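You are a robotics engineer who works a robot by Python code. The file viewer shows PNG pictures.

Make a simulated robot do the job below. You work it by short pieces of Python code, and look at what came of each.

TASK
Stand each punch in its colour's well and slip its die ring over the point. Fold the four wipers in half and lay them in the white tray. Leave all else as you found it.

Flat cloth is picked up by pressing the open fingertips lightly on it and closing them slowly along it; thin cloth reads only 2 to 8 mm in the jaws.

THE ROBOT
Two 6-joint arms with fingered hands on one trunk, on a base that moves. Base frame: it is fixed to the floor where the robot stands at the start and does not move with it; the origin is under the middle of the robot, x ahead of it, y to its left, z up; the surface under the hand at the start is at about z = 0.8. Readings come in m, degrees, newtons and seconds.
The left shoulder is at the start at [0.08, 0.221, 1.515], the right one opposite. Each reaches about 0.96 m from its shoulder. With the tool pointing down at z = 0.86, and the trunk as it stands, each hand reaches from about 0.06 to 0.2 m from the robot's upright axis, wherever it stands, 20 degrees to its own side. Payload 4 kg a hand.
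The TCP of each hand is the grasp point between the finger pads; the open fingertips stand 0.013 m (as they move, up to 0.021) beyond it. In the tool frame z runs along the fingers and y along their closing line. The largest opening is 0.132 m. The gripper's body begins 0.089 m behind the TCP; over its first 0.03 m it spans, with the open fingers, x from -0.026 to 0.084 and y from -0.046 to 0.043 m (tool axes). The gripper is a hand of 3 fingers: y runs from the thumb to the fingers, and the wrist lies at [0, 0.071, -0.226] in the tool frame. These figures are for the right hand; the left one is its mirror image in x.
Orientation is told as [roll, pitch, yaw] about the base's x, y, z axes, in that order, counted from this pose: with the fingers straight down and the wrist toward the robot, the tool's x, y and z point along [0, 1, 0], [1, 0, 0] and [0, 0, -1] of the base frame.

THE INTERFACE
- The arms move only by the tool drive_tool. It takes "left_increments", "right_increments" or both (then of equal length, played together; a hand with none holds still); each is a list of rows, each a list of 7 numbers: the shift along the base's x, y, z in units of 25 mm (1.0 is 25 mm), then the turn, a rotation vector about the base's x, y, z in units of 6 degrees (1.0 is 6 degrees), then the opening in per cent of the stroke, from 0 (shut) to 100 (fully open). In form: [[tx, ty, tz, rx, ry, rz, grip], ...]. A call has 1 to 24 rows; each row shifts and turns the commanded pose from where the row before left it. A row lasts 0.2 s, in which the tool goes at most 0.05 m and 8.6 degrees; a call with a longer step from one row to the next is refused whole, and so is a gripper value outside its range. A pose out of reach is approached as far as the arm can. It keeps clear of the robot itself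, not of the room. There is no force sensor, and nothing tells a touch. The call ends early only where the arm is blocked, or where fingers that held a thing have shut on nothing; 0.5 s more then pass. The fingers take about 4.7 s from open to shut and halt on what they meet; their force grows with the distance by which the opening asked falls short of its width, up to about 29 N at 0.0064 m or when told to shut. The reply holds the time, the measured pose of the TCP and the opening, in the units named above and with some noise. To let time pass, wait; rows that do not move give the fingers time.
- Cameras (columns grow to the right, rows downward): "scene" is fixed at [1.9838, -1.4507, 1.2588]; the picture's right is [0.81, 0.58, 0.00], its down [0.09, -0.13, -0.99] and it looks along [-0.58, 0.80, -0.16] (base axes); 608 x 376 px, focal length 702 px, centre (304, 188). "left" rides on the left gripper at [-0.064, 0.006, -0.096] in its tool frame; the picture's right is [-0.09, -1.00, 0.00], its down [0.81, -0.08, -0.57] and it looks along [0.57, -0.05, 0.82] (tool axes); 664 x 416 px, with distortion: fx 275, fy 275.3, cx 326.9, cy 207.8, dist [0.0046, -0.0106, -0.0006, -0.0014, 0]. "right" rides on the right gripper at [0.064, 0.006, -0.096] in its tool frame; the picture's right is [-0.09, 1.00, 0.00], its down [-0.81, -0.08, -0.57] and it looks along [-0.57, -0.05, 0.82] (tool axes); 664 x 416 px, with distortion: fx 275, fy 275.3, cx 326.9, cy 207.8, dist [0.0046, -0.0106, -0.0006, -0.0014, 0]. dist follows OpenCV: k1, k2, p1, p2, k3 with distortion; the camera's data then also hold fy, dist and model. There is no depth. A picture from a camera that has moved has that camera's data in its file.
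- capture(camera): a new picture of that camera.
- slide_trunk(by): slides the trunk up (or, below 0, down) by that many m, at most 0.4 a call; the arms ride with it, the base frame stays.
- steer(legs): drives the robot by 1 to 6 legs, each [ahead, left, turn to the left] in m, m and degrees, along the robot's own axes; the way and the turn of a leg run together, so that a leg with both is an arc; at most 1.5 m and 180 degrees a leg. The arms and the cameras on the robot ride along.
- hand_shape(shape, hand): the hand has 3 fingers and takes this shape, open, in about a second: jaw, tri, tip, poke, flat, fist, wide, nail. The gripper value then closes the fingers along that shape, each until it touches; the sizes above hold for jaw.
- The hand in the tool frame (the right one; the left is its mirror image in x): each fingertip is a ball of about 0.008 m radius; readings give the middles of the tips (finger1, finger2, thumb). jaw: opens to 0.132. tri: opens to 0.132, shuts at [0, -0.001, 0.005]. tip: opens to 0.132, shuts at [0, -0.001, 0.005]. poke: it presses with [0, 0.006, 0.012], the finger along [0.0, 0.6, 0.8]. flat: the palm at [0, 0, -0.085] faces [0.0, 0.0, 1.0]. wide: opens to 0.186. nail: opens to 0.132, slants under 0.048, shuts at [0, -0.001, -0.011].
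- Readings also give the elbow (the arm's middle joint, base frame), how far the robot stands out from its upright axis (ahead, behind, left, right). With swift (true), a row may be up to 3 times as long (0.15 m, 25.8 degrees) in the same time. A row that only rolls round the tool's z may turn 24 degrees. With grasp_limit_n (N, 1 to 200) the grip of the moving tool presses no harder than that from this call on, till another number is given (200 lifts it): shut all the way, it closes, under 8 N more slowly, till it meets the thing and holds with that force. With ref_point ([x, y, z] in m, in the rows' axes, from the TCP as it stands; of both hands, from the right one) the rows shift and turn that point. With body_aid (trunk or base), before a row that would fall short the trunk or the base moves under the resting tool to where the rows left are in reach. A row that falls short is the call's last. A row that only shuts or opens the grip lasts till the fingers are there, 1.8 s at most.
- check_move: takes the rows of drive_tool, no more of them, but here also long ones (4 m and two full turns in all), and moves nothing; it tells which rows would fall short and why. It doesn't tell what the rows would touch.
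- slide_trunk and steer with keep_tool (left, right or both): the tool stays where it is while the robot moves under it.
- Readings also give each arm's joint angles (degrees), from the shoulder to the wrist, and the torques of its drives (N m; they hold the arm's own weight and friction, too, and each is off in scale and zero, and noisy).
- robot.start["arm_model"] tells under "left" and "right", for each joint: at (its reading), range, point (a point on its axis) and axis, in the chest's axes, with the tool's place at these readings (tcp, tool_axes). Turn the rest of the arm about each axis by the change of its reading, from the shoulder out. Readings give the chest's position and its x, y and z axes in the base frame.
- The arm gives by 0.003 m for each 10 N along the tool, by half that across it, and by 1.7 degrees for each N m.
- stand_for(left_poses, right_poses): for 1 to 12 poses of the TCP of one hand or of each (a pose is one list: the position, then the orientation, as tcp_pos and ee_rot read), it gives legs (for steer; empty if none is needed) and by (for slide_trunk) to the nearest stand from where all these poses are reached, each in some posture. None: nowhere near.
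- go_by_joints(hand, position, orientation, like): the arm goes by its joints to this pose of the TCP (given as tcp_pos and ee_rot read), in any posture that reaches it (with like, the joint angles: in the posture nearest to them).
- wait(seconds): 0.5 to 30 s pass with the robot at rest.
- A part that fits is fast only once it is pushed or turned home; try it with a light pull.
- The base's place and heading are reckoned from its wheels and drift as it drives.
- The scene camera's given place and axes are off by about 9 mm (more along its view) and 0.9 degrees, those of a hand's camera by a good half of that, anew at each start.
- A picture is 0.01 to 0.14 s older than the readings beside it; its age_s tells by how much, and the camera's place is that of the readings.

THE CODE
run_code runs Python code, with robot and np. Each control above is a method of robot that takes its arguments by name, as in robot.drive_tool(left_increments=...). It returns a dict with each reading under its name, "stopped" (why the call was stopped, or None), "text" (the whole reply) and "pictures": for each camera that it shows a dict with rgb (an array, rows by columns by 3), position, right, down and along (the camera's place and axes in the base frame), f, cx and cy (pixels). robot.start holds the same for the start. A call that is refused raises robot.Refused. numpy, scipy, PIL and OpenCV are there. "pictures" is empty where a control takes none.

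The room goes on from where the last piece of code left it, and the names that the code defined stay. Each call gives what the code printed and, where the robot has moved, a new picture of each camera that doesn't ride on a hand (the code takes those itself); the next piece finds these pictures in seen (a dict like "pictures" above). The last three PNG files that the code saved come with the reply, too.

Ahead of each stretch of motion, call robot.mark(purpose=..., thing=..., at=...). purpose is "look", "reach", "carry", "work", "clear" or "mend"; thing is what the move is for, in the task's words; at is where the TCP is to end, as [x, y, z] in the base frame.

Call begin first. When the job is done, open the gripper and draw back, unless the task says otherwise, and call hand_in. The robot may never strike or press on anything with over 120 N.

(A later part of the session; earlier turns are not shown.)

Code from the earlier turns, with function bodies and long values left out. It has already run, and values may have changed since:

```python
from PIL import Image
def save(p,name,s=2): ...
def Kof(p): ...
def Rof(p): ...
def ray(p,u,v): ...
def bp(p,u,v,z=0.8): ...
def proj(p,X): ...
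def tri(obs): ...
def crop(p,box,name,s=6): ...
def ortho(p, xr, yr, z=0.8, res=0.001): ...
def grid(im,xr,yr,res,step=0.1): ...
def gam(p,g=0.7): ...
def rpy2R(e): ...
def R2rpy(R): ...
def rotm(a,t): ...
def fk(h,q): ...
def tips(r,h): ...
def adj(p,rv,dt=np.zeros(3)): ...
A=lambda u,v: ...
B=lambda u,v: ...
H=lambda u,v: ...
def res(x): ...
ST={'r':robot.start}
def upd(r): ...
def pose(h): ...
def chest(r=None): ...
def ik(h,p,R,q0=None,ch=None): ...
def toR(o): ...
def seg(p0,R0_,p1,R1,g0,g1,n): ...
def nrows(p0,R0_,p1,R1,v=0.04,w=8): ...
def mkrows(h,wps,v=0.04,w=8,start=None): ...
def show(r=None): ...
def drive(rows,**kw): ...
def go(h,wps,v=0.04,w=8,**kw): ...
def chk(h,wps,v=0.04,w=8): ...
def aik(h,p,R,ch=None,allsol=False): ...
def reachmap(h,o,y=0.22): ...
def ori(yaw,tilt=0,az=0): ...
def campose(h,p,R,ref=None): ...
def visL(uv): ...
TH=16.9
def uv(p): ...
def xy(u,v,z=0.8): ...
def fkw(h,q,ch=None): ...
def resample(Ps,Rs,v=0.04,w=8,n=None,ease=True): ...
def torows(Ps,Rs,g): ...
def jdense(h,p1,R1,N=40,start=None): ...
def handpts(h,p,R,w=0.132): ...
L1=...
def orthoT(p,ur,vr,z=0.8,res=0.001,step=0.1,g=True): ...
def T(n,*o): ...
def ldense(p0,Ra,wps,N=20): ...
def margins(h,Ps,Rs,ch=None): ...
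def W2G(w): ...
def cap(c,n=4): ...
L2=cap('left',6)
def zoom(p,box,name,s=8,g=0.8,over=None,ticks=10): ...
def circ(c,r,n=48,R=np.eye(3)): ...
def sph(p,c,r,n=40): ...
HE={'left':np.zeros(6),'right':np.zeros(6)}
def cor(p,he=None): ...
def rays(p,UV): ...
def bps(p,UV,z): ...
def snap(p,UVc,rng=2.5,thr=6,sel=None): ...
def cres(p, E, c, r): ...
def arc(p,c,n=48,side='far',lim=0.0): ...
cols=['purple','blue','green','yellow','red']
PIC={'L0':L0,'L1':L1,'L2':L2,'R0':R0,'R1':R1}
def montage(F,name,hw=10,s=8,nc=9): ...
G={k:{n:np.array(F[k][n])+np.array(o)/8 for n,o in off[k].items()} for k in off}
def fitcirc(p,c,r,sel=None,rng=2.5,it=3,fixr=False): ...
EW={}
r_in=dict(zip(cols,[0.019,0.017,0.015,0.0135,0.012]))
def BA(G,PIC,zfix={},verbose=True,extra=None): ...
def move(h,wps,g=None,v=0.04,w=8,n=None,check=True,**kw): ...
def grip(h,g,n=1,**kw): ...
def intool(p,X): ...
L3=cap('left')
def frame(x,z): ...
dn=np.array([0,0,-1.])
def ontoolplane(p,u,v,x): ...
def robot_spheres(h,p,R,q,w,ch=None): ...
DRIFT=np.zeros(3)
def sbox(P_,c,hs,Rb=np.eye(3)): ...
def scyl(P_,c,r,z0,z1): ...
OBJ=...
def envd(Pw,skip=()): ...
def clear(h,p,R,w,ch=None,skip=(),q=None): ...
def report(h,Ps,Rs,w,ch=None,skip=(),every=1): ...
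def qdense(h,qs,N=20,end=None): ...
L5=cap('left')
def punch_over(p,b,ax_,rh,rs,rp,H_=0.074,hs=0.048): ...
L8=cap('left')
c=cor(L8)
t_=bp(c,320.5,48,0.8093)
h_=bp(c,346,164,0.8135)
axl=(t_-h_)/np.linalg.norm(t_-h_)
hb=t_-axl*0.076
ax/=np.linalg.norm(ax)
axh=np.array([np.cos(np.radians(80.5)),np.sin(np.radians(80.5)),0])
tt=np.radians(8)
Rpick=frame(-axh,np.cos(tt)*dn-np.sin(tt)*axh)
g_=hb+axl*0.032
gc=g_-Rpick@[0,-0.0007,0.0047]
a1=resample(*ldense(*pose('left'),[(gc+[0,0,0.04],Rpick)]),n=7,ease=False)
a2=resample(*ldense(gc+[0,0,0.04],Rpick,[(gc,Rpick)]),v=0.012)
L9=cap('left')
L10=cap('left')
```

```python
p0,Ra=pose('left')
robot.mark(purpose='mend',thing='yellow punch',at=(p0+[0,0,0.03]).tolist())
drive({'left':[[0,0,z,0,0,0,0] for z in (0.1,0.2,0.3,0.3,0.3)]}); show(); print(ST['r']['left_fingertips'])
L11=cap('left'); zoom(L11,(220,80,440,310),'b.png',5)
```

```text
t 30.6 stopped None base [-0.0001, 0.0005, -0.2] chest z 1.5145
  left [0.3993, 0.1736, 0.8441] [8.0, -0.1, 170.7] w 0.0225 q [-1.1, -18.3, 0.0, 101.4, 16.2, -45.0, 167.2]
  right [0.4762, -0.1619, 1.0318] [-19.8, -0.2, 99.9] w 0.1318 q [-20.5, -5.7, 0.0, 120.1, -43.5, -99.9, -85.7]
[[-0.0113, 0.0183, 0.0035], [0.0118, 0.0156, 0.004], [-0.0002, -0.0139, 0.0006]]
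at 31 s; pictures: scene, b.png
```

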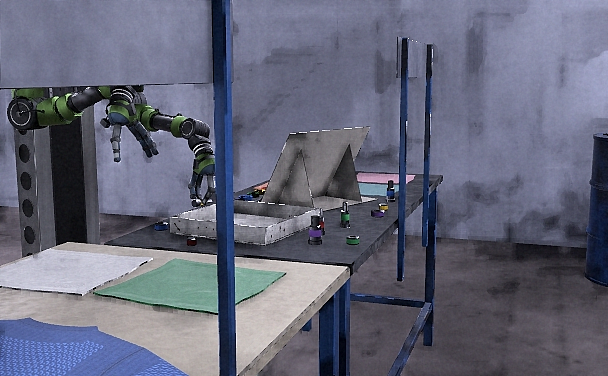

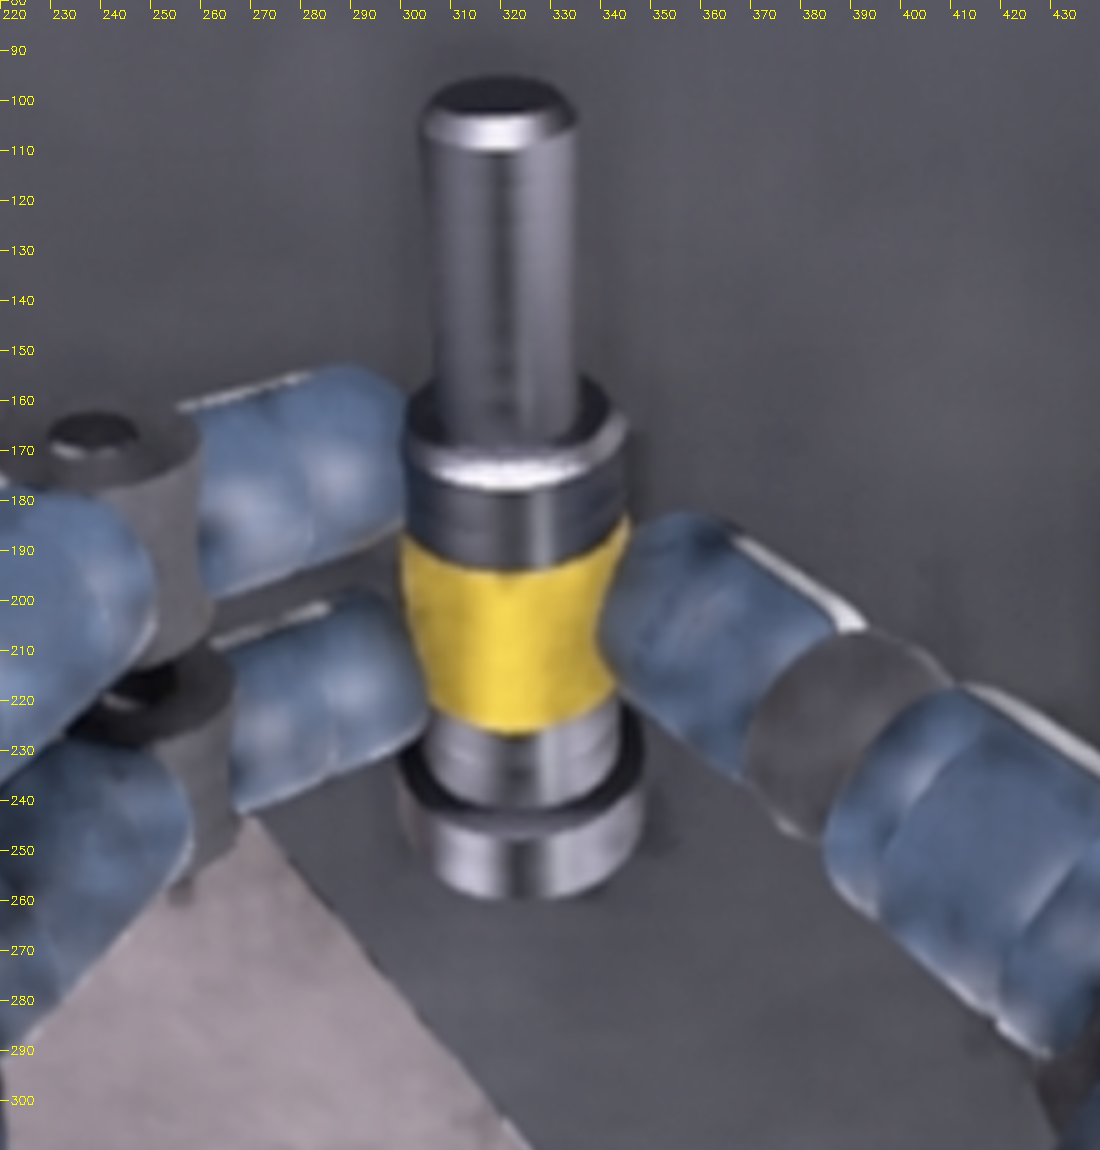

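```python
c=cor(L10); t_=bp(c,318.5,99.3,0.8085); h_=bp(c,324.3,245.8,0.8125); print(np.linalg.norm(t_-h_))
tT=intool(L10,t_)+[0,-0.0006,0.0006]; hT=intool(L10,h_)+[0,-0.0002,0.0016]; aT=(tT-hT)/np.linalg.norm(tT-hT); print(tT,hT,aT)
def held_over(p,hT,aT,*dims,**k): return punch_over(cor(p),p['tcp']+p['R']@hT,p['R']@aT,*dims,**k)
zoom(L11,(270,80,380,280),'b.png',6,over=held_over(L11,hT,aT,0.0125,0.01,0.0055,H_=0.0745))
WELL={}
for k in cols:
    c=cor(L1); cc,r,E,s=fitcirc(c,bps(c,EW[('L1',k,'out')],0.819).mean(0),r_in[k]+0.0075); WELL[k]=cc; print(k,cc,uv(cc),round(r,4),round(s,2))
def upright(hT,aT,az):
    # tool orientation with the held axis vertical and the fingers heading az
    Ft=frame([0,0,1],aT); Fw=frame([np.cos(np.radians(az)),np.sin(np.radians(az)),0],[0,0,1]); return Fw@Ft.T
for az in [20,30,40,50,60,70]:
    Rp=upright(hT,aT,az); p=np.r_[WELL['yellow'][:2],0.806]-Rp@hT
    print(az,p,[(round(m,1),q.round(0)) for m,q in aik('left',p,Rp,allsol=True) if m>0 and q[5]<0 and abs(q[0])<100],clear('left',p,Rp,0.04,skip=['rack']))
```

```text
0.07681827924626113
[-0.0433  0.0061  0.0012] [ 0.0328 -0.0019  0.0088] [-0.9895  0.1049 -0.0995]
purple [0.4078 0.3422 0.819 ] [0.4897 0.2089 0.819 ] 0.0269 0.25
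blue [0.3856 0.4136 0.819 ] [0.4892 0.2837 0.819 ] 0.0248 0.2
green [0.3647 0.481  0.819 ] [0.4887 0.3542 0.819 ] 0.0226 0.31
yellow [0.3451 0.545  0.819 ] [0.4886 0.4211 0.819 ] 0.0208 0.15
red [0.3265 0.6049 0.819 ] [0.4882 0.4839 0.819 ] 0.0189 0.47
20 [0.3404 0.5416 0.8395] [(np.float64(22.0), array([ 84.,  14.,   0.,  24.,  73., -93., -54.])), (np.float64(11.3), array([ -96.,  -38.,    0.,   24., -106.,  -85.,  -78.]))] (0.017, 'table', 'palm', 22.0)
30 [0.341  0.5409 0.8395] [(np.float64(24.8), array([ 82.,   4.,   0.,  40.,  82., -86., -48.])), (np.float64(9.2), array([-98., -42.,   0.,  40., -93., -82., -89.]))] (0.017, 'table', 'palm', 24.8)
40 [0.3418 0.5402 0.8395] [(np.float64(29.3), array([ 78.,  -3.,   0.,  47.,  93., -76., -46.]))] (0.017, 'table', 'palm', 29.3)
50 [0.3427 0.5397 0.8395] [(np.float64(36.9), array([ 70.,  -7.,   0.,  52., 106., -64., -48.]))] (0.017, 'table', 'palm', 36.9)
60 [0.3436 0.5394 0.8395] [(np.float64(38.9), array([ 59., -10.,   0.,  55., 125., -51., -55.]))] (0.017, 'table', 'palm', 47.4)
70 [0.3446 0.5392 0.8395] [(np.float64(10.4), array([ 46., -11.,   0.,  55., 154., -40., -73.]))] (0.016, 'table', 'neck', 53.1)
at 31 s; pictures: b.png
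```

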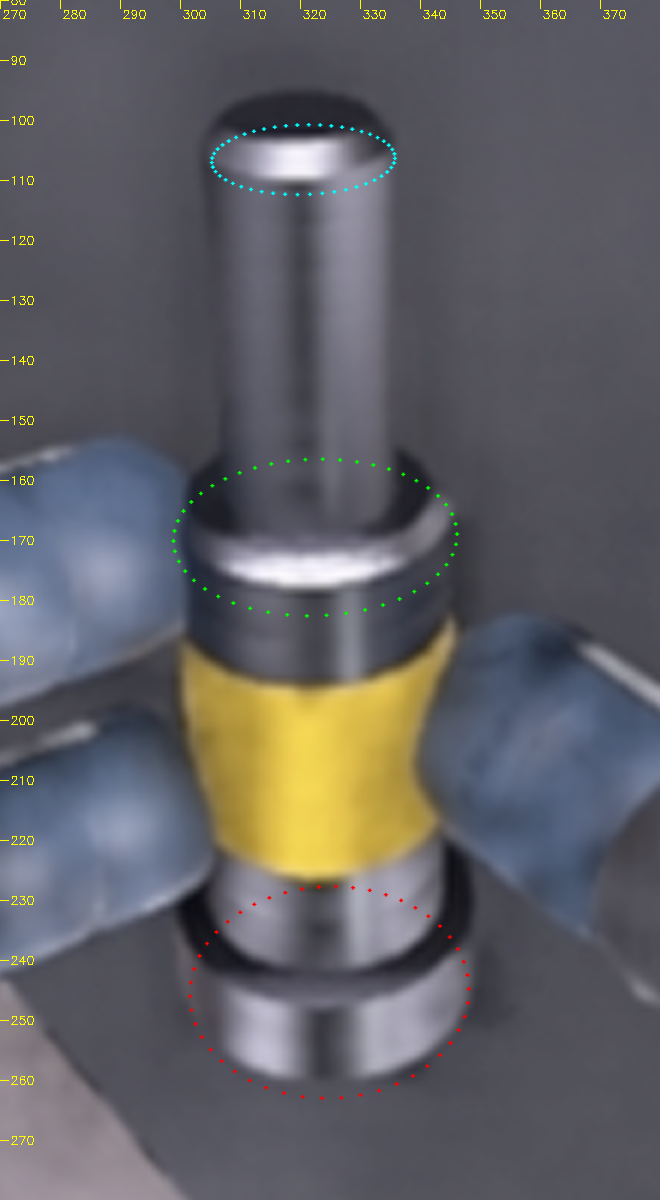

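```python
h_=bp(cor(L10),324.3,243,0.8125); hT=intool(L10,h_)+[0,-0.0002,0.0016]; aT=(tT-hT)/np.linalg.norm(tT-hT); print(hT,aT)
Rp=upright(hT,aT,50); hov=np.r_[WELL['yellow'][:2],0.819+0.03]-Rp@hT
qh=[q for m,q in aik('left',hov,Rp,allsol=True) if m>0 and q[5]<0 and abs(q[0])<100][0]; print(qh)
p0,Ra=pose('left')
qa=[q for m,q in aik('left',p0+[-0.01,0.02,0.045],ori(165,10,-90),allsol=True) if m>0 and q[5]<0][0]
qm=(qa+qh)/2; qm[3]+=14; qm[1]-=4
Ps,Rs=resample(*qdense('left',[qa,qm,qh],end=(hov,Rp)),w=8.3); print(len(Ps)); report('left',Ps,Rs,0.02,every=2)
```

```text
[ 0.0305 -0.0018  0.0085] [-0.9895  0.1055 -0.0983]
[ 70.1397 -13.5021   0.      67.3719 101.3041 -61.5897 -37.8576]
17
[0.433 0.05  0.844] [  8.  -0. 171.] (0.029, 'table', 'tip', 5.1)
[0.437 0.077 0.889] [  9.   4. 164.] (0.067, 'tray', 'fing', 23.9)
[0.467 0.126 0.891] [ -1.  11. 152.] (0.057, 'rack', 'tip', 39.1)
[0.495 0.169 0.893] [-15.  15. 142.] (0.052, 'rack', 'tip', 41.1)
[0.518 0.212 0.9  ] [-31.  15. 133.] (0.057, 'rack', 'tip', 43.8)
[0.535 0.261 0.911] [-48.  12. 127.] (0.067, 'rack', 'tip', 45.6)
[0.536 0.318 0.908] [-63.   7. 127.] (0.064, 'rack', 'tip', 47.4)
[0.515 0.378 0.894] [-76.  -0. 132.] (0.052, 'rack', 'tip', 43.5)
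[0.485 0.417 0.88 ] [-84.  -6. 139.] (0.041, 'rack', 'tip', 36.9)
at 31 s; pictures: none, as the robot has not moved
```

```python
Ps,Rs=resample(*qdense('left',[qa,qm,qh],end=(hov,Rp)),w=7,v=0.03)
robot.mark(purpose='carry',thing='yellow punch',at=hov.tolist())
drive({'left':torows(Ps,Rs,0)}); show(); print(ST['r']['left_fingertips'])
L12=cap('left'); save(gam(L12,0.8),'left.png'); c=cor(L12)
zoom(L12,(240,80,420,340),'b.png',5,over=held_over(L12,hT,aT,0.0125,0.01,0.0055,H_=0.0735,hs=0.0475)+[(proj(c,circ(WELL['yellow'],r)),(255,255,255)) for r in (0.0146,0.0206)])
```

```text
t 34.9 stopped None base [-0.0001, 0.0005, -0.2] chest z 1.5145
  left [0.3432, 0.5405, 0.8804] [-84.3, -6.2, 139.4] w 0.0223 q [71.5, -13.7, 0.0, 67.9, 100.2, -62.4, -37.4]
  right [0.4763, -0.1615, 1.0318] [-19.8, -0.2, 99.9] w 0.1318 q [-20.4, -5.6, 0.0, 120.1, -43.4, -99.9, -85.7]
[[-0.0113, 0.0183, 0.0035], [0.0124, 0.0154, 0.0037], [-0.0002, -0.0139, 0.0006]]
at 35 s; pictures: scene, left.png, b.png
```

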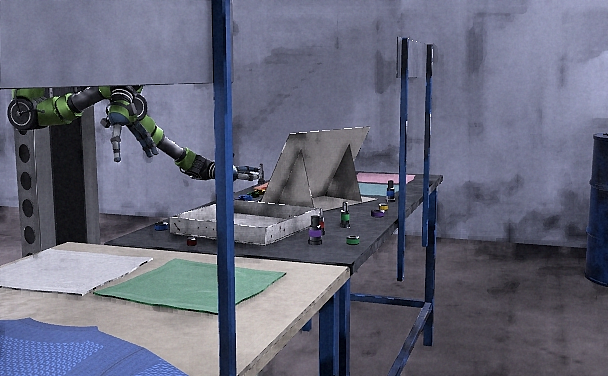

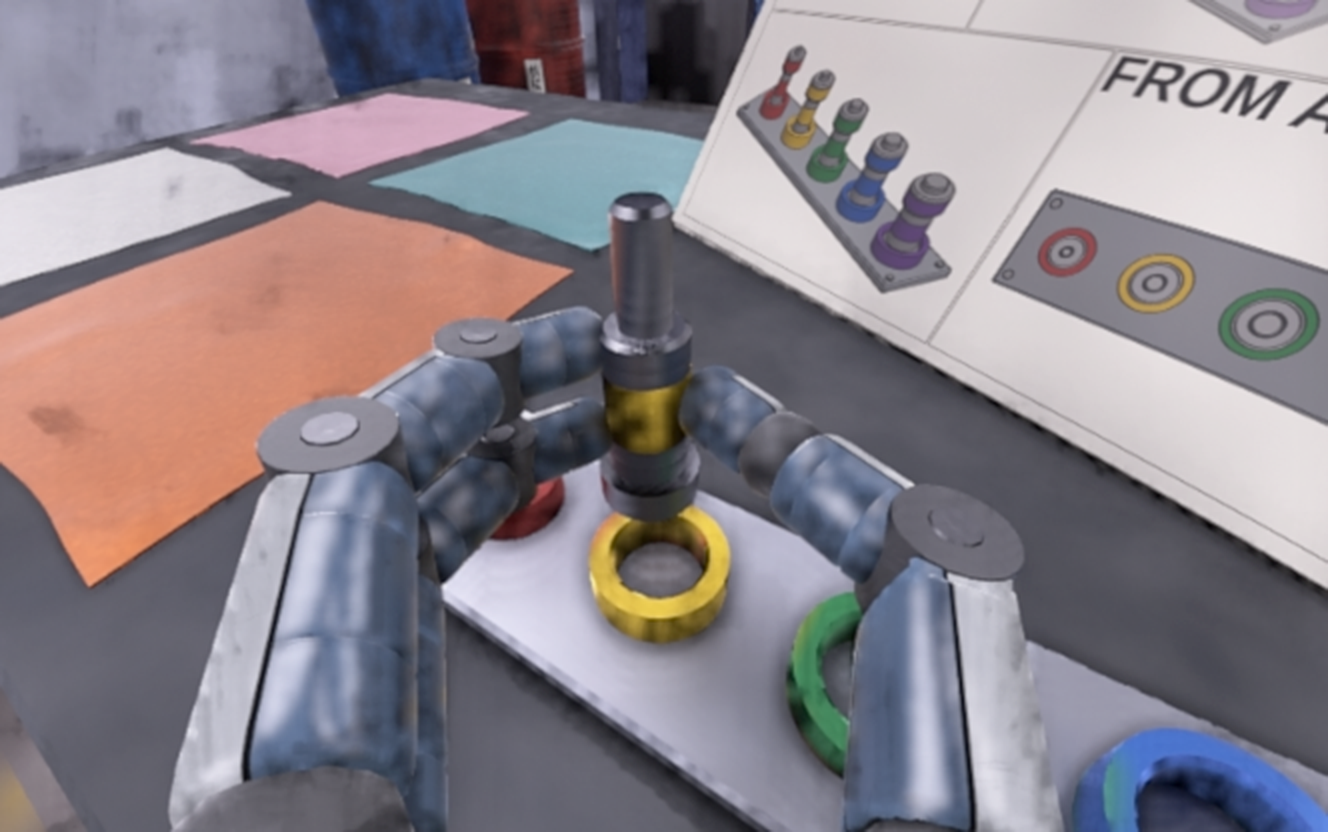

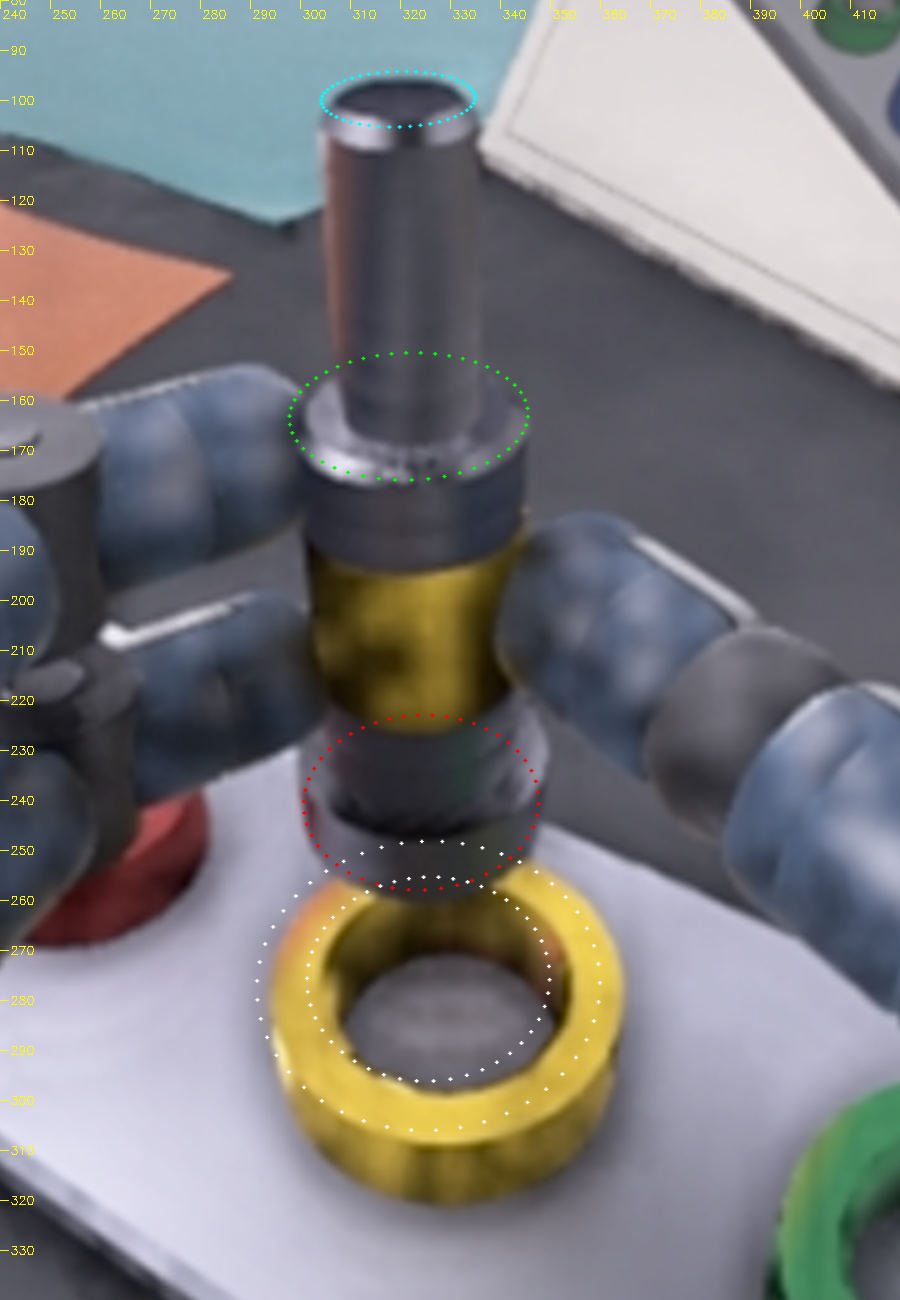

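```python
PIC.update(L3=L3,L5=L5,L12=L12)
def wellpx(p,px,r,z=0.819,sel=None,rng=2.5):
    c=cor(p); cc,r2,E,s=fitcirc(c,bp(c,*px,z),r,sel=sel,rng=rng); print('  fit',cc,round(r2,4),len(E),round(s,2)); return proj(c,cc),E
c=cor(L12); G['w_yellow']={}
G['w_yellow']['L12'],E1=wellpx(L12,(329.5,279.5),0.0206,sel=arc(c,WELL['yellow'],side='near',lim=-0.8))
G['w_yellow']['L1']=proj(cor(L1),WELL['yellow'])
G['w_purple']['L3'],E2=wellpx(L3,H(1040,443),0.0265)
G['w_green']={'L1':proj(cor(L1),WELL['green'])}
G['w_green']['L2'],_=wellpx(L2,(636,91),0.0224)
G['rivetNR']['L3']=np.array(H(893,382))
G['symY']['L12']=np.array(H(1155,284)); G['symR']['L12']=np.array(H(1067,252))
G['trayNL']={'L2':np.array(H(660,495)),'L3':np.array(H(667,701)),'L5':np.array(H(1008,197))}
montage({k:G[k] for k in ['rivetNR','symY','symR','trayNL']},'a.png',nc=6,s=10)
he,XL=BA(G,PIC,zfix={'plateBR':(0.802,0.002)})
zoom(L12,(280,230,380,330),'b.png',8,over=[(E1,(255,0,0))])
```

```text
fit [0.346  0.5427 0.819 ] 0.021 36 0.14
  fit [0.4031 0.3405 0.819 ] 0.0266 24 0.79
  fit [0.3642 0.4808 0.819 ] 0.0228 36 0.33
cost 60.251426354623334 163 117
left deg [-0.2407 -0.0658 -0.0456] mm [ 0.9899 -0.2286 -6.4036] sd [0.1373 0.1326 0.1167] [0.752  0.795  0.8692]
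right deg [-0.1376  0.1578 -0.3767] mm [-2.5667  1.6557  1.6942] sd [0.2027 0.2385 0.1514] [1.622  1.505  1.7236]
rivetNR [0.3837 0.2976 0.8178] [0.4536 0.1732 0.8178] [[-2.1, -1.2], [-0.7, 0.6], [1.6, 3.2]]
plateBR [0.6847 0.3223 0.8016] [0.7489 0.1094 0.8016] [[0.2, -0.3], [-0.2, -0.5], [0.2, -0.1]]
symY [0.5444 0.4908 0.8577] [0.6636 0.3113 0.8577] [[0.2, -0.5], [-0.1, -0.5], [-0.9, 0.1]]
symR [0.5486 0.5232 0.8578] [0.677  0.3411 0.8578] [[0.1, -0.5], [0.1, -0.3], [-0.8, 0.3]]
trayFL [0.7951 0.2738 0.8478] [0.8403 0.0308 0.8478] [[0.3, -0.8], [0.2, -0.3], [0.6, 0.3]]
trayNR [ 0.5263 -0.0835  0.8482] [ 0.4793 -0.2329  0.8482] [[-0.3, 0.2], [-0.1, -0.1], [-0.3, 0.5]]
trayFR [ 0.8422 -0.0403  0.846 ] [ 0.7941 -0.2834  0.846 ] [[-0.2, 0.3], [-0.0, -0.1], [0.1, -0.6]]
bluering [ 0.4659 -0.0637  0.8185] [ 0.4272 -0.1963  0.8185] [[-0.3, 0.7], [-0.1, 0.5]]
whiteC [ 0.703  -0.3099  0.8014] [ 0.5826 -0.5009  0.8014] [[0.3, 0.3], [0.3, -0.5], [-0.4, 0.7]]
redring [ 0.675  -0.1487  0.8172] [ 0.6027 -0.3385  0.8172] [[-0.0, 0.4], [0.2, -0.3]]
greenP [0.8853 0.2827 0.8719] [0.9293 0.0131 0.8719] [[-0.0, -0.2], [-0.1, -1.0]]
redP [0.8865 0.1545 0.8731] [ 0.8931 -0.1099  0.8731] [[-0.0, -0.6], [0.1, -0.3]]
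spot2 [0.6191 0.0861 0.8031] [ 0.6174 -0.0976  0.8031] [[0.2, -0.7], [-0.5, 0.3], [0.0, -0.3]]
spot3 [0.6254 0.0784 0.806 ] [ 0.6212 -0.1068  0.806 ] [[-0.1, -1.0], [0.1, 0.5]]
w_purple [0.4066 0.3408 0.8201] [0.4881 0.2079 0.8201] [[0.1, -1.4], [0.1, -0.5], [0.3, 4.7]]
w_blue [0.3846 0.4119 0.8201] [0.4878 0.2823 0.8201] [[0.0, -1.1], [-0.2, -0.3]]
w_yellow [0.3441 0.5422 0.8202] [0.4868 0.4187 0.8202] [[-0.9, -0.1], [0.0, -1.2]]
w_green [0.3638 0.4792 0.8202] [0.4874 0.3527 0.8202] [[0.2, -0.9], [-0.4, -0.5]]
trayNL [0.4785 0.2287 0.8527] [0.5243 0.0797 0.8527] [[-0.0, 0.2], [0.9, 2.9], [-0.3, 0.5]]
at 35 s; pictures: a.png, b.png
```

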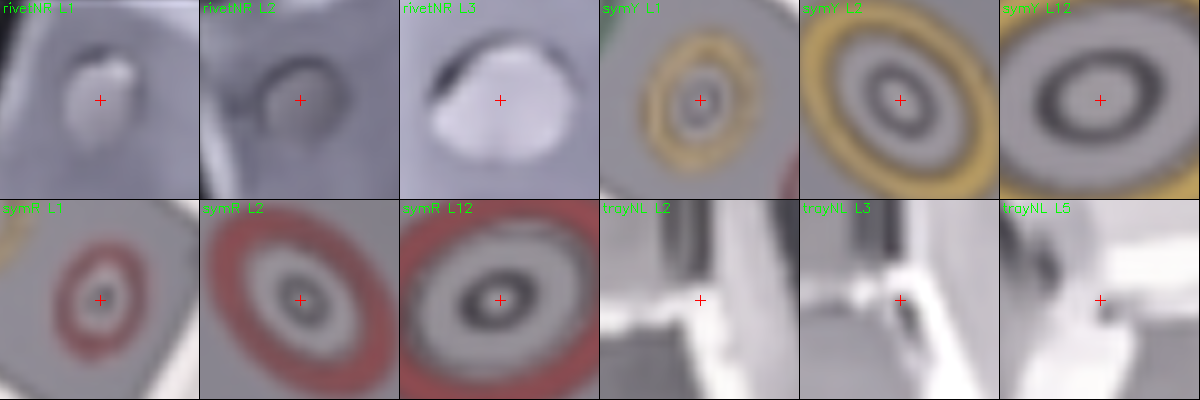

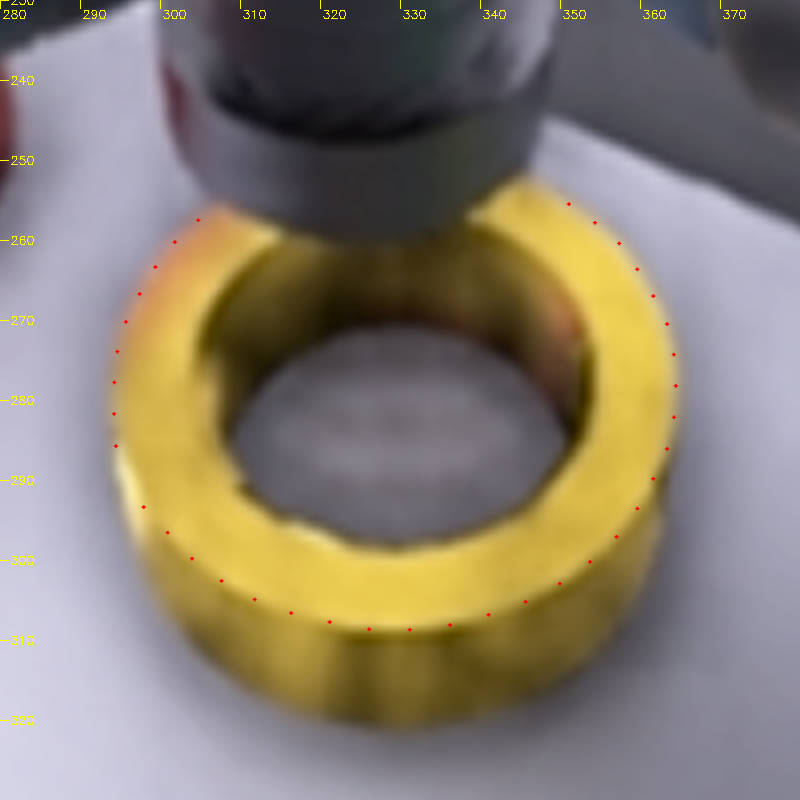

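```python
for k in G: G[k].pop('L3',None)
he,XL=BA(G,PIC,zfix={'plateBR':(0.802,0.002),'rivetNR':(0.808,0.003)},verbose=False); HE.update(he); print(HE,XL['w_yellow'],XL['rivetNR'])
c=cor(L12); zt=XL['w_yellow'][2]
wy,r,E,s=fitcirc(c,bp(c,329.5,279.5,zt),0.0206,sel=arc(c,WELL['yellow'],side='near',lim=-0.8)); print(wy,r)
wi,ri,E,s=fitcirc(c,wy,0.0146,sel=arc(c,WELL['yellow'],side='near',lim=-0.8)); print(wi,ri)
c10=cor(L10); t_=bp(c10,318.5,99.3,0.8088); h_=bp(c10,324.3,244,0.8128)
tT=intool(L10,t_)+[0,-0.0006,0.0006]; hT=intool(L10,h_)+[0,-0.0002,0.0016]; aT=(tT-hT)/np.linalg.norm(tT-hT); print(hT,aT,np.linalg.norm(tT-hT))
hw=L12['tcp']+L12['R']@hT; print('head',hw,'axis',L12['R']@aT,'corr',wy-hw)
zoom(L12,(270,200,390,340),'b.png',8,over=held_over(L12,hT,aT,0.0125,0.01,0.0055)+[(proj(c,circ(hw+[0,0,0.007],0.0125)),(255,0,255))]+[(proj(c,circ(np.r_[wy[:2],z],r_)),(255,255,255)) for z,r_ in ((zt,r),(zt,ri),(0.806,r),(0.806,ri))])
```

```text
{'left': array([-0.006 , -0.002 , -0.0003,  0.0013, -0.0012, -0.0066]), 'right': array([-0.0026,  0.0022, -0.0058, -0.0025,  0.0015,  0.0013])} [0.3441 0.5412 0.822 ] [0.387  0.3011 0.8084]
[0.3442 0.5412 0.822 ] 0.02059247433594378
[0.3443 0.5412 0.822 ] 0.014882521773623151
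[ 0.0312 -0.0014  0.0083] [-0.9895  0.1053 -0.0987] 0.07535643208149705
head [0.345  0.5458 0.8486] axis [ 0.0021 -0.0017  1.    ] corr [-0.0008 -0.0046 -0.0266]
at 35 s; pictures: b.png
```

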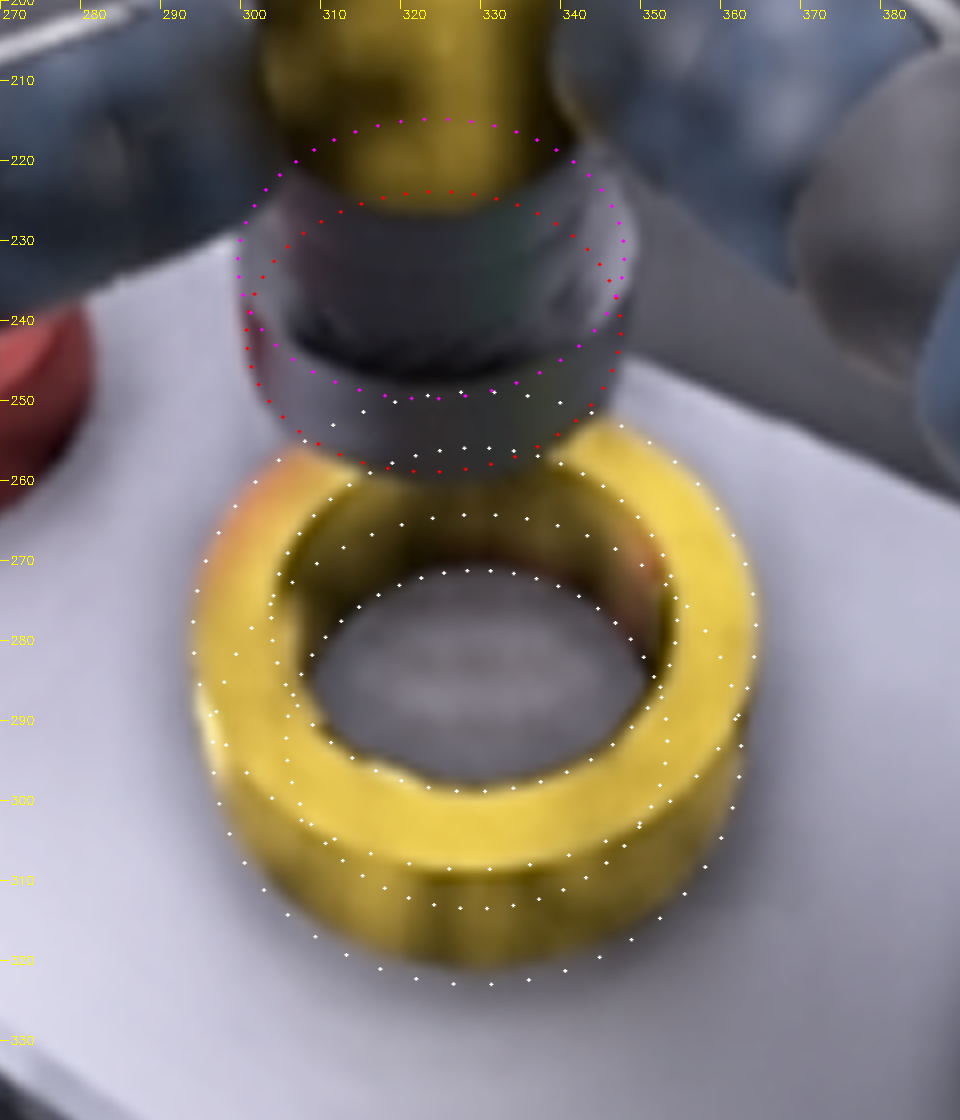

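```python
p0,Ra=pose('left'); d=wy-hw; tgt=p0+np.r_[d[:2],0.825-hw[2]]
robot.mark(purpose='carry',thing='yellow punch',at=(tgt-[0,0,0.013]).tolist())
move('left',[(p0+np.r_[d[:2],-0.012],Ra),(tgt,Ra)],v=0.008); show()
L13=cap('left'); c=cor(L13)
wy2,r,E,s=fitcirc(c,wy,0.0206,sel=arc(c,wy,side='near',lim=-0.3),fixr=True); hw=L13['tcp']+L13['R']@hT; print(wy2,hw,s)
zoom(L13,(270,190,390,320),'b.png',8,over=held_over(L13,hT,aT,0.0125,0.01,0.0055)+[(proj(c,circ(np.r_[wy[:2],z],r_)),(255,255,255)) for z,r_ in ((zt,r),(zt,ri))])
```

```text
t 36.3 stopped None base [-0.0001, 0.0005, -0.2] chest z 1.5145
  left [0.3427, 0.5358, 0.8562] [-84.3, -6.2, 139.4] w 0.0223 q [71.2, -11.1, 0.0, 60.2, 103.0, -63.1, -43.1]
  right [0.4764, -0.1614, 1.0317] [-19.8, -0.2, 99.9] w 0.1318 q [-20.4, -5.6, 0.0, 120.1, -43.4, -99.9, -85.7]
[0.3445 0.5411 0.822 ] [0.3445 0.5411 0.8244] 0.46949487154909664
at 36 s; pictures: scene, b.png
```

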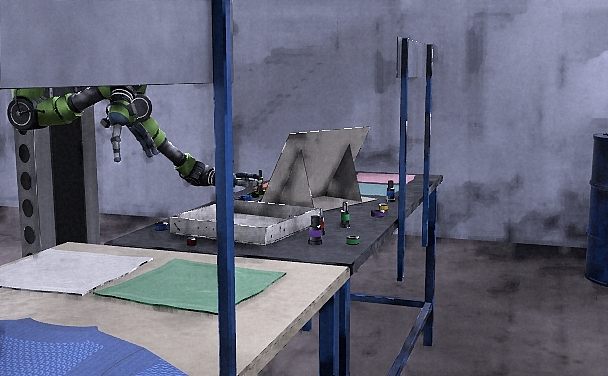

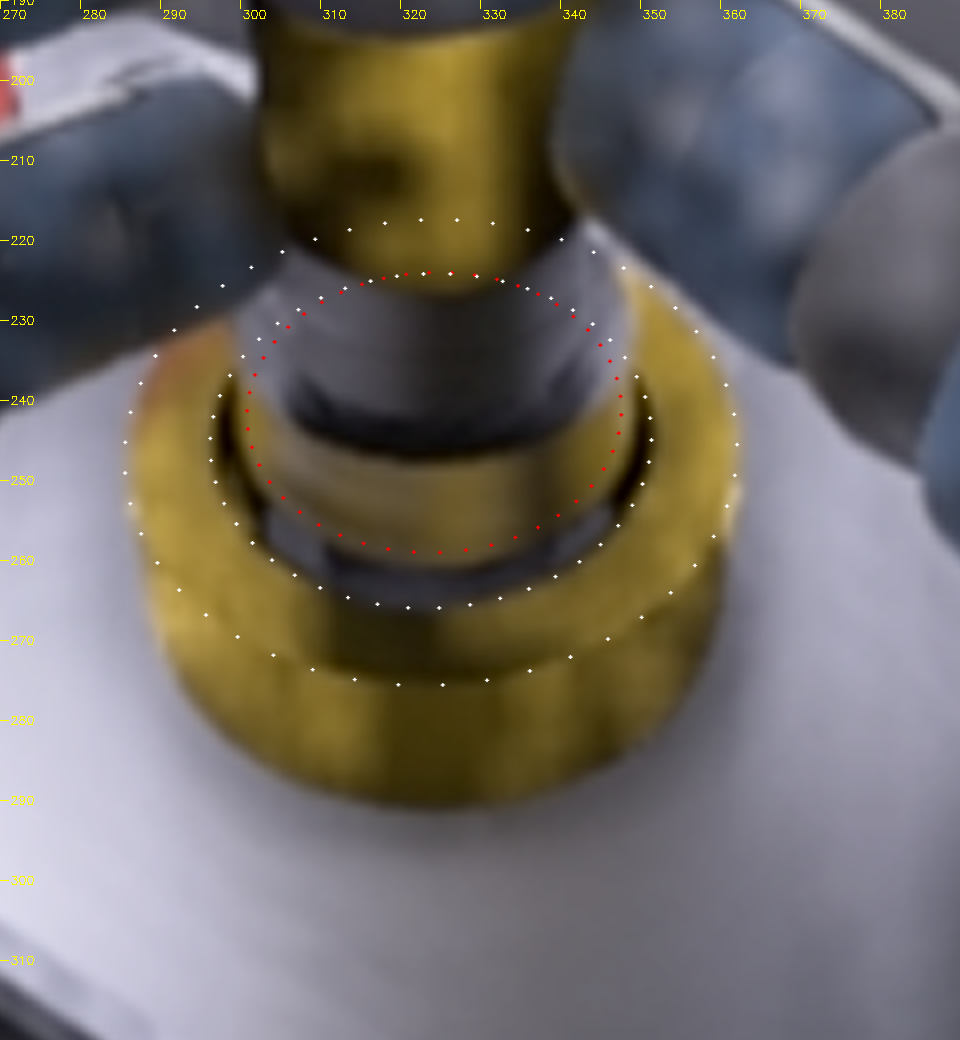

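```python
drive({'left':[[0,0,z,0,0,0,0] for z in (-0.2,-0.2,-0.13)]}); show(); print(ST['r']['left_fingertips'])
L14=cap('left'); a_=zoom(L14,(250,80,400,320),None,4,over=held_over(L14,hT,aT,0.0125,0.01,0.0055))
robot.mark(purpose='clear',thing='yellow punch',at=pose('left')[0].tolist())
grip('left',36); show()
L15=cap('left'); b_=zoom(L15,(250,80,400,320),None,4,over=punch_over(cor(L15),np.r_[wy[:2],0.808],[0,0,1],0.0125,0.01,0.0055,H_=0.075))
Image.fromarray(np.hstack([a_,b_])).save('a.png')
```

```text
t 37.3 stopped None base [-0.0001, 0.0005, -0.2] chest z 1.5145
  left [0.3424, 0.5361, 0.8431] [-84.3, -6.2, 139.4] w 0.0223 q [71.3, -9.0, 0.0, 55.0, 104.4, -63.9, -46.3]
  right [0.4763, -0.1615, 1.0317] [-19.8, -0.2, 99.9] w 0.1318 q [-20.4, -5.6, 0.0, 120.1, -43.4, -99.9, -85.7]
[[-0.0113, 0.0183, 0.0035], [0.0124, 0.0154, 0.0037], [-0.0002, -0.0139, 0.0006]]
t 38.6 stopped None base [-0.0001, 0.0005, -0.2] chest z 1.5145
  left [0.3422, 0.5361, 0.8433] [-84.3, -6.2, 139.4] w 0.0469 q [71.3, -9.0, 0.0, 55.1, 104.4, -63.9, -46.3]
  right [0.4762, -0.1616, 1.0317] [-19.8, -0.2, 99.9] w 0.1318 q [-20.4, -5.6, 0.0, 120.1, -43.4, -99.9, -85.7]
at 39 s; pictures: scene, a.png
```

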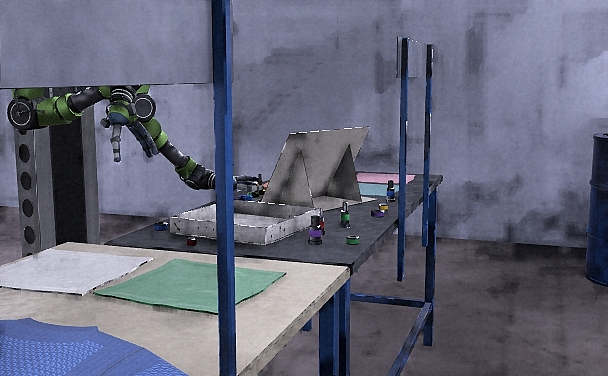

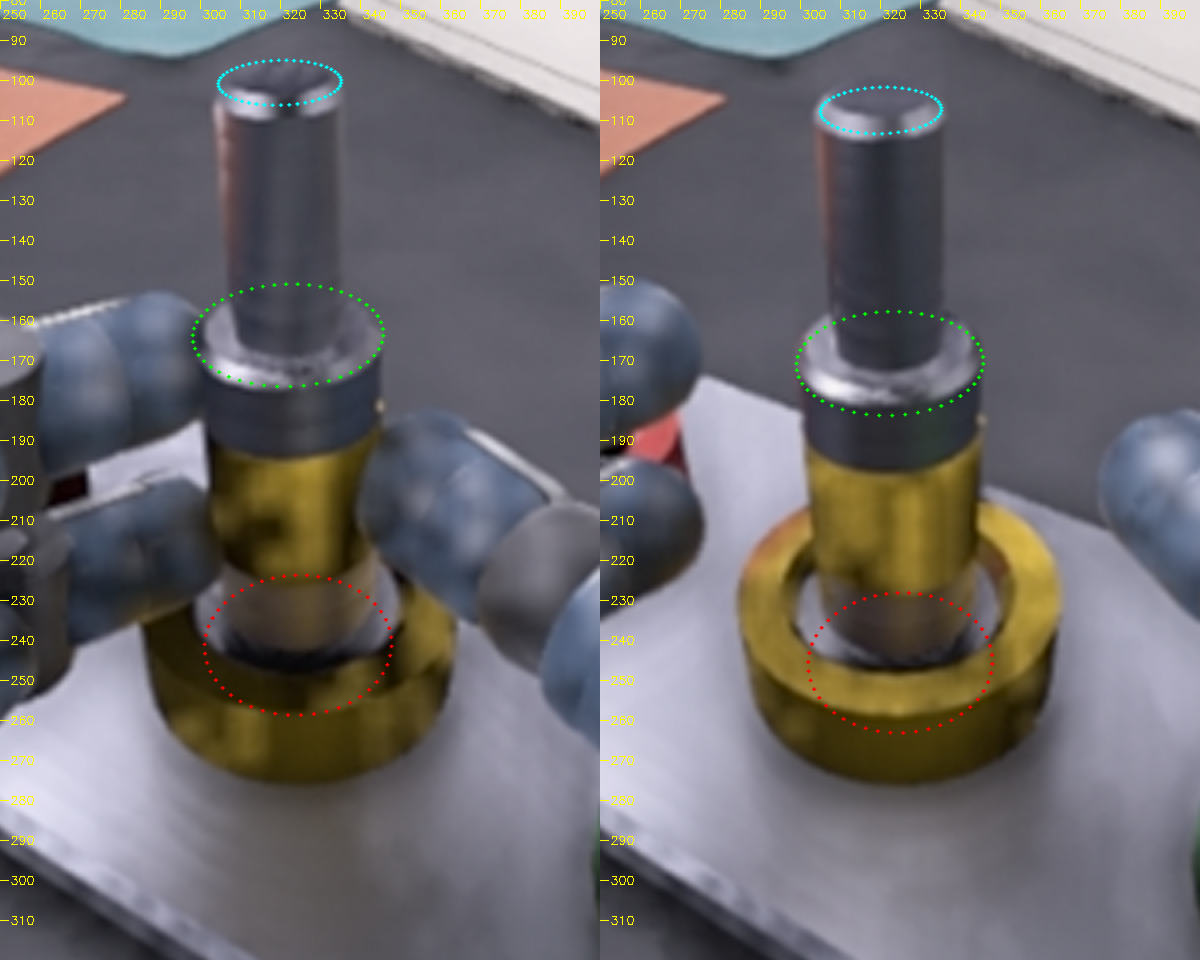

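```python
import time,itertools
WU={'purple':(0.488,0.207),'blue':(0.4875,0.281),'green':(0.487,0.351),'yellow':(0.4867,0.4178),'red':(0.486,0.480)}
OBJ['p_yellow']=[*WU['yellow'],0.012,0.883]
def chof(ub,vb,psi,cz):
    a=np.radians(TH+psi); Rc=rotm([0,0,1],a); return xy(ub,vb,cz)+DRIFT+Rc@[0.003,0,0],Rc
def ubmax(psi): 
    a=np.radians(abs(psi)); return 0.368-0.06-(-0.03*np.cos(a)+0.135*np.sin(a))
def bestyaw(h,p,ch,yaws,skip=(),w=0.05,hov=0.06,tilts=(0,),mmin=6):
    out=[]
    for y in yaws:
      for t in tilts:
        R=ori(TH+y)@rotm([0,1,0],np.radians(t))
        m,q=aik(h,p,R,ch); m2,q2=aik(h,p+[0,0,hov],R,ch)
        if min(m,m2)<mmin or q[5]>0: continue
        c1=clear(h,p,R,w,ch,skip=('table','rack')+tuple(skip),q=q)
        out.append((min(c1[0],0.05)*1000+min(m,m2,20),y,t,round(min(m,m2)),c1[:3]))
    return max(out) if out else None
t0=time.time(); res_=[]
far=[('p_purple',0.843),('p_red',0.843),('p_green',0.843),('r_green',0.815),('r_purple',0.815),('r_yellow',0.815)]
for psi in [0,20,35]:
  for vb in [0.03,0.1,0.17]:
    for cz in [1.3,1.36,1.42]:
        ub=min(ubmax(psi),0.3); ch=chof(ub,vb,psi,cz); row=[]
        for k,z in far: row.append(bestyaw('right',xy(*OBJ[k][:2],z),ch,range(80,181,20),skip=[k]))
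        for k in ['purple','green','red']: row.append(bestyaw('right',xy(*WU[k],0.855),ch,range(140,241,20),skip=['p_yellow']))
        print(psi,round(ub,3),vb,cz,[None if r is None else (r[1],r[3],r[4][0]) for r in row])
print(time.time()-t0)
```

```text
0 0.3 0.03 1.3 [(140, 23, 0.042), (140, 18, 0.016), (120, 9, 0.043), (140, 34, 0.033), (180, 29, -0.006), None, (220, 15, 0.056), (220, 23, 0.084), (220, 22, 0.166)]
0 0.3 0.03 1.36 [(140, 30, 0.042), (120, 15, 0.023), (120, 15, 0.043), (140, 38, 0.033), None, None, (220, 25, 0.079), (220, 23, 0.084), (220, 22, 0.176)]
0 0.3 0.03 1.42 [(140, 34, 0.042), (120, 23, 0.023), (120, 22, 0.043), (140, 44, 0.033), None, None, (220, 26, 0.079), (220, 23, 0.084), (240, 20, 0.166)]
0 0.3 0.1 1.3 [(140, 20, 0.042), (140, 20, 0.016), (120, 10, 0.043), (140, 28, 0.033), (180, 24, -0.007), None, (220, 9, 0.058), (220, 18, 0.084), (220, 23, 0.134)]
0 0.3 0.1 1.36 [(140, 23, 0.042), (120, 19, 0.023), (120, 16, 0.043), (140, 32, 0.033), (160, 25, -0.005), None, (200, 16, 0.07), (220, 24, 0.084), (220, 23, 0.167)]
0 0.3 0.1 1.42 [(140, 27, 0.042), (120, 26, 0.023), (120, 23, 0.043), (140, 37, 0.033), None, None, (220, 23, 0.079), (220, 24, 0.084), (220, 23, 0.176)]
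0 0.3 0.17 1.3 [(140, 14, 0.042), (120, 16, 0.023), (120, 12, 0.043), (140, 22, 0.033), (180, 17, -0.02), (160, 34, -0.043), None, (220, 15, 0.084), (220, 22, 0.112)]
0 0.3 0.17 1.36 [(140, 16, 0.042), (120, 23, 0.023), (120, 19, 0.043), (80, 21, 0.035), (140, 35, -0.02), (180, 25, -0.012), (200, 8, 0.07), (220, 25, 0.084), (220, 23, 0.15)]
0 0.3 0.17 1.42 [(140, 19, 0.042), (120, 31, 0.023), (120, 26, 0.043), (140, 30, 0.033), (160, 26, -0.005), None, (200, 16, 0.07), (220, 26, 0.084), (220, 23, 0.173)]
20 0.29 0.03 1.3 [(140, 21, 0.037), (140, 15, 0.016), (160, 21, 0.03), (140, 28, 0.033), (160, 31, -0.005), (180, 35, -0.035), (220, 11, 0.028), (220, 17, 0.062), (220, 28, 0.129)]
20 0.29 0.03 1.36 [(140, 24, 0.042), (120, 14, 0.023), (120, 10, 0.043), (140, 32, 0.033), (140, 29, 0.005), None, (220, 19, 0.079), (220, 25, 0.084), (240, 20, 0.138)]
20 0.29 0.03 1.42 [(140, 28, 0.042), (120, 21, 0.023), (120, 17, 0.043), (140, 36, 0.033), (160, 24, -0.005), None, (220, 26, 0.079), (220, 33, 0.084), (240, 24, 0.152)]
20 0.29 0.1 1.3 [(140, 14, 0.037), (140, 18, 0.016), (160, 20, 0.03), (140, 22, 0.033), (160, 30, -0.005), (140, 23, -0.047), None, (220, 13, 0.048), (220, 21, 0.094)]
20 0.29 0.1 1.36 [(140, 17, 0.042), (120, 18, 0.023), (120, 13, 0.043), (140, 25, 0.033), (100, 9, 0.015), (160, 35, -0.021), (200, 10, 0.07), (220, 22, 0.084), (220, 29, 0.138)]
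20 0.29 0.1 1.42 [(140, 20, 0.042), (120, 26, 0.023), (120, 20, 0.043), (80, 19, 0.035), (120, 11, 0.019), (180, 22, 0.014), (200, 19, 0.07), (220, 31, 0.084), (240, 21, 0.142)]
20 0.29 0.17 1.3 [(180, 13, 0.045), (120, 15, 0.023), (120, 9, 0.043), (120, 29, 0.029), (180, 13, -0.011), (140, 20, -0.057), None, (220, 11, 0.042), (220, 16, 0.074)]
20 0.29 0.17 1.36 [(180, 16, 0.046), (120, 23, 0.023), (120, 17, 0.037), (80, 17, 0.035), (180, 16, -0.027), (120, 18, -0.018), None, (220, 19, 0.084), (220, 24, 0.114)]
20 0.29 0.17 1.42 [(180, 19, 0.046), (120, 31, 0.023), (120, 24, 0.034), (80, 25, 0.035), (100, 15, 0.026), (140, 25, 0.005), (200, 11, 0.07), (220, 27, 0.084), (220, 32, 0.148)]
35 0.255 0.03 1.3 [(140, 16, 0.035), (140, 17, 0.016), (160, 22, 0.03), (140, 24, 0.033), (160, 29, -0.005), (140, 24, -0.026), (220, 6, 0.025), (220, 14, 0.049), (220, 23, 0.102)]
35 0.255 0.03 1.36 [(140, 19, 0.042), (120, 16, 0.023), (120, 11, 0.043), (140, 27, 0.033), (100, 9, 0.026), (160, 26, -0.003), (220, 12, 0.079), (220, 22, 0.084), (220, 30, 0.143)]
35 0.255 0.03 1.42 [(140, 23, 0.042), (120, 24, 0.023), (120, 18, 0.043), (140, 31, 0.033), (140, 32, 0.005), None, (220, 20, 0.079), (220, 31, 0.084), (240, 23, 0.143)]
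35 0.255 0.1 1.3 [(120, 20, 0.032), (120, 13, 0.023), (120, 8, 0.043), (140, 18, 0.033), (180, 16, -0.006), (180, 27, -0.053), None, (220, 11, 0.039), (220, 17, 0.077)]
35 0.255 0.1 1.36 [(180, 14, 0.046), (120, 21, 0.023), (120, 15, 0.043), (140, 21, 0.033), (180, 19, -0.018), (120, 18, 0.0), None, (220, 20, 0.084), (220, 25, 0.119)]
35 0.255 0.1 1.42 [(180, 16, 0.046), (120, 29, 0.023), (120, 22, 0.043), (80, 22, 0.035), (100, 15, 0.026), (160, 35, -0.007), (200, 14, 0.07), (220, 29, 0.084), (240, 21, 0.137)]
35 0.255 0.17 1.3 [(180, 18, 0.046), (120, 17, 0.023), (140, 20, 0.032), (120, 31, 0.029), (180, 9, -0.025), (160, 28, -0.056), None, (220, 7, 0.037), (240, 13, 0.055)]
35 0.255 0.17 1.36 [(180, 21, 0.046), (120, 26, 0.023), (140, 28, 0.031), (80, 20, 0.035), (160, 32, -0.042), (100, 6, -0.024), None, (220, 13, 0.084), (220, 22, 0.103)]
35 0.255 0.17 1.42 [(180, 24, 0.046), (120, 34, 0.023), (140, 34, 0.028), (80, 28, 0.035), (100, 14, -0.007), (120, 24, -0.001), (200, 7, 0.07), (220, 20, 0.084), (220, 30, 0.142)]
1.1491343975067139
at 39 s; pictures: none, as the robot has not moved
```

```python
def ubmax(psi): 
    a=np.radians(abs(psi)); return 0.368-0.06-(-0.055*np.cos(a)+0.13*np.sin(a))
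def search(k,z,hands,vbs,psis,czs,tilts=(0,),top=8,w=0.055,ubs=(0,)):
    out=[]
    for h in hands:
      for psi in psis:
        for vb in vbs:
          for du in ubs:
            for cz in czs:
                ub=ubmax(psi)-du; ch=chof(ub,vb,psi,cz)
                r=bestyaw(h,xy(*OBJ[k][:2],z),ch,range(-180,180,15),skip=[k],tilts=tilts,w=w,mmin=8)
                if r: out.append((round(r[0],1),h,psi,round(ub,3),vb,cz)+r[1:])
    out.sort(key=lambda o:-o[0])
    for o in out[:top]: print(k,o)
    return out
o1=search('r_purple',0.815,['right'],[0.03,0.1,0.17,0.24],[0,20],[1.36,1.42,1.48],top=6)
o2=search('r_yellow',0.815,['right','left'],[0.1,0.17,0.24,0.32,0.4,0.5,0.6],[-20,0,20],[1.36,1.42,1.48])
o3=search('p_blue',0.843,['right','left'],[0.3,0.4,0.5,0.6,0.7,0.8],[-20,0,20],[1.36,1.42,1.48])
```

```text
r_purple (44.0, 'right', 20, np.float64(0.315), 0.24, 1.48, 105, 0, 24, (0.024, 'board', 'fore'))
r_purple (np.float64(39.3), 'right', 20, np.float64(0.315), 0.1, 1.42, 105, 0, 15, (0.024, 'posts', 'palm'))
r_purple (39.0, 'right', 0, np.float64(0.363), 0.24, 1.48, 120, 0, 27, (0.019, 'posts', 'knuck'))
r_purple (39.0, 'right', 20, np.float64(0.315), 0.17, 1.48, 120, 0, 30, (0.019, 'posts', 'knuck'))
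r_purple (36.0, 'right', 0, np.float64(0.363), 0.17, 1.42, 120, 0, 25, (0.016, 'board', 'fore'))
r_purple (np.float64(35.4), 'right', 20, np.float64(0.315), 0.03, 1.36, 120, 0, 16, (0.019, 'posts', 'knuck'))
r_yellow (52.0, 'right', 0, np.float64(0.363), 0.24, 1.48, -105, 0, 25, (0.032, 'r_purple', 'fing'))
r_yellow (52.0, 'right', 20, np.float64(0.315), 0.17, 1.48, -105, 0, 32, (0.032, 'r_purple', 'fing'))
r_yellow (np.float64(50.4), 'left', -20, np.float64(0.315), 0.24, 1.48, 45, 0, 8, (0.042, 'board', 'fore'))
r_yellow (np.float64(47.6), 'right', 20, np.float64(0.315), 0.32, 1.48, 90, 0, 16, (0.032, 'board', 'fore'))
r_yellow (np.float64(47.1), 'right', 20, np.float64(0.315), 0.6, 1.48, 45, 0, 8, (0.039, 'board', 'fore'))
r_yellow (46.0, 'left', -20, np.float64(0.315), 0.32, 1.48, 60, 0, 21, (0.026, 'board', 'fore'))
r_yellow (44.0, 'left', 0, np.float64(0.363), 0.24, 1.48, -105, 0, 23, (0.024, 'board', 'fore'))
r_yellow (np.float64(42.9), 'right', 20, np.float64(0.315), 0.24, 1.48, 120, 0, 17, (0.026, 'board', 'fore'))
p_blue (np.float64(65.4), 'right', 20, np.float64(0.315), 0.3, 1.42, -45, 0, 15, (0.053, 'board', 'fore'))
p_blue (np.float64(64.8), 'right', 20, np.float64(0.315), 0.3, 1.48, -75, 0, 15, (0.057, 'board', 'fore'))
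p_blue (64.0, 'right', 0, np.float64(0.363), 0.4, 1.48, -75, 0, 22, (0.044, 'board', 'fore'))
p_blue (np.float64(63.2), 'right', 20, np.float64(0.315), 0.4, 1.48, -45, 0, 13, (0.054, 'board', 'fore'))
p_blue (60.0, 'left', -20, np.float64(0.315), 0.7, 1.36, 60, 0, 24, (0.04, 'board', 'fore'))
p_blue (54.0, 'left', -20, np.float64(0.315), 0.6, 1.48, 75, 0, 29, (0.034, 'board', 'fore'))
p_blue (53.0, 'left', 0, np.float64(0.363), 0.6, 1.42, 75, 0, 29, (0.033, 'board', 'fore'))
p_blue (np.float64(48.0), 'right', 0, np.float64(0.363), 0.4, 1.42, -45, 0, 11, (0.037, 'board', 'fore'))
at 39 s; pictures: none, as the robot has not moved
```

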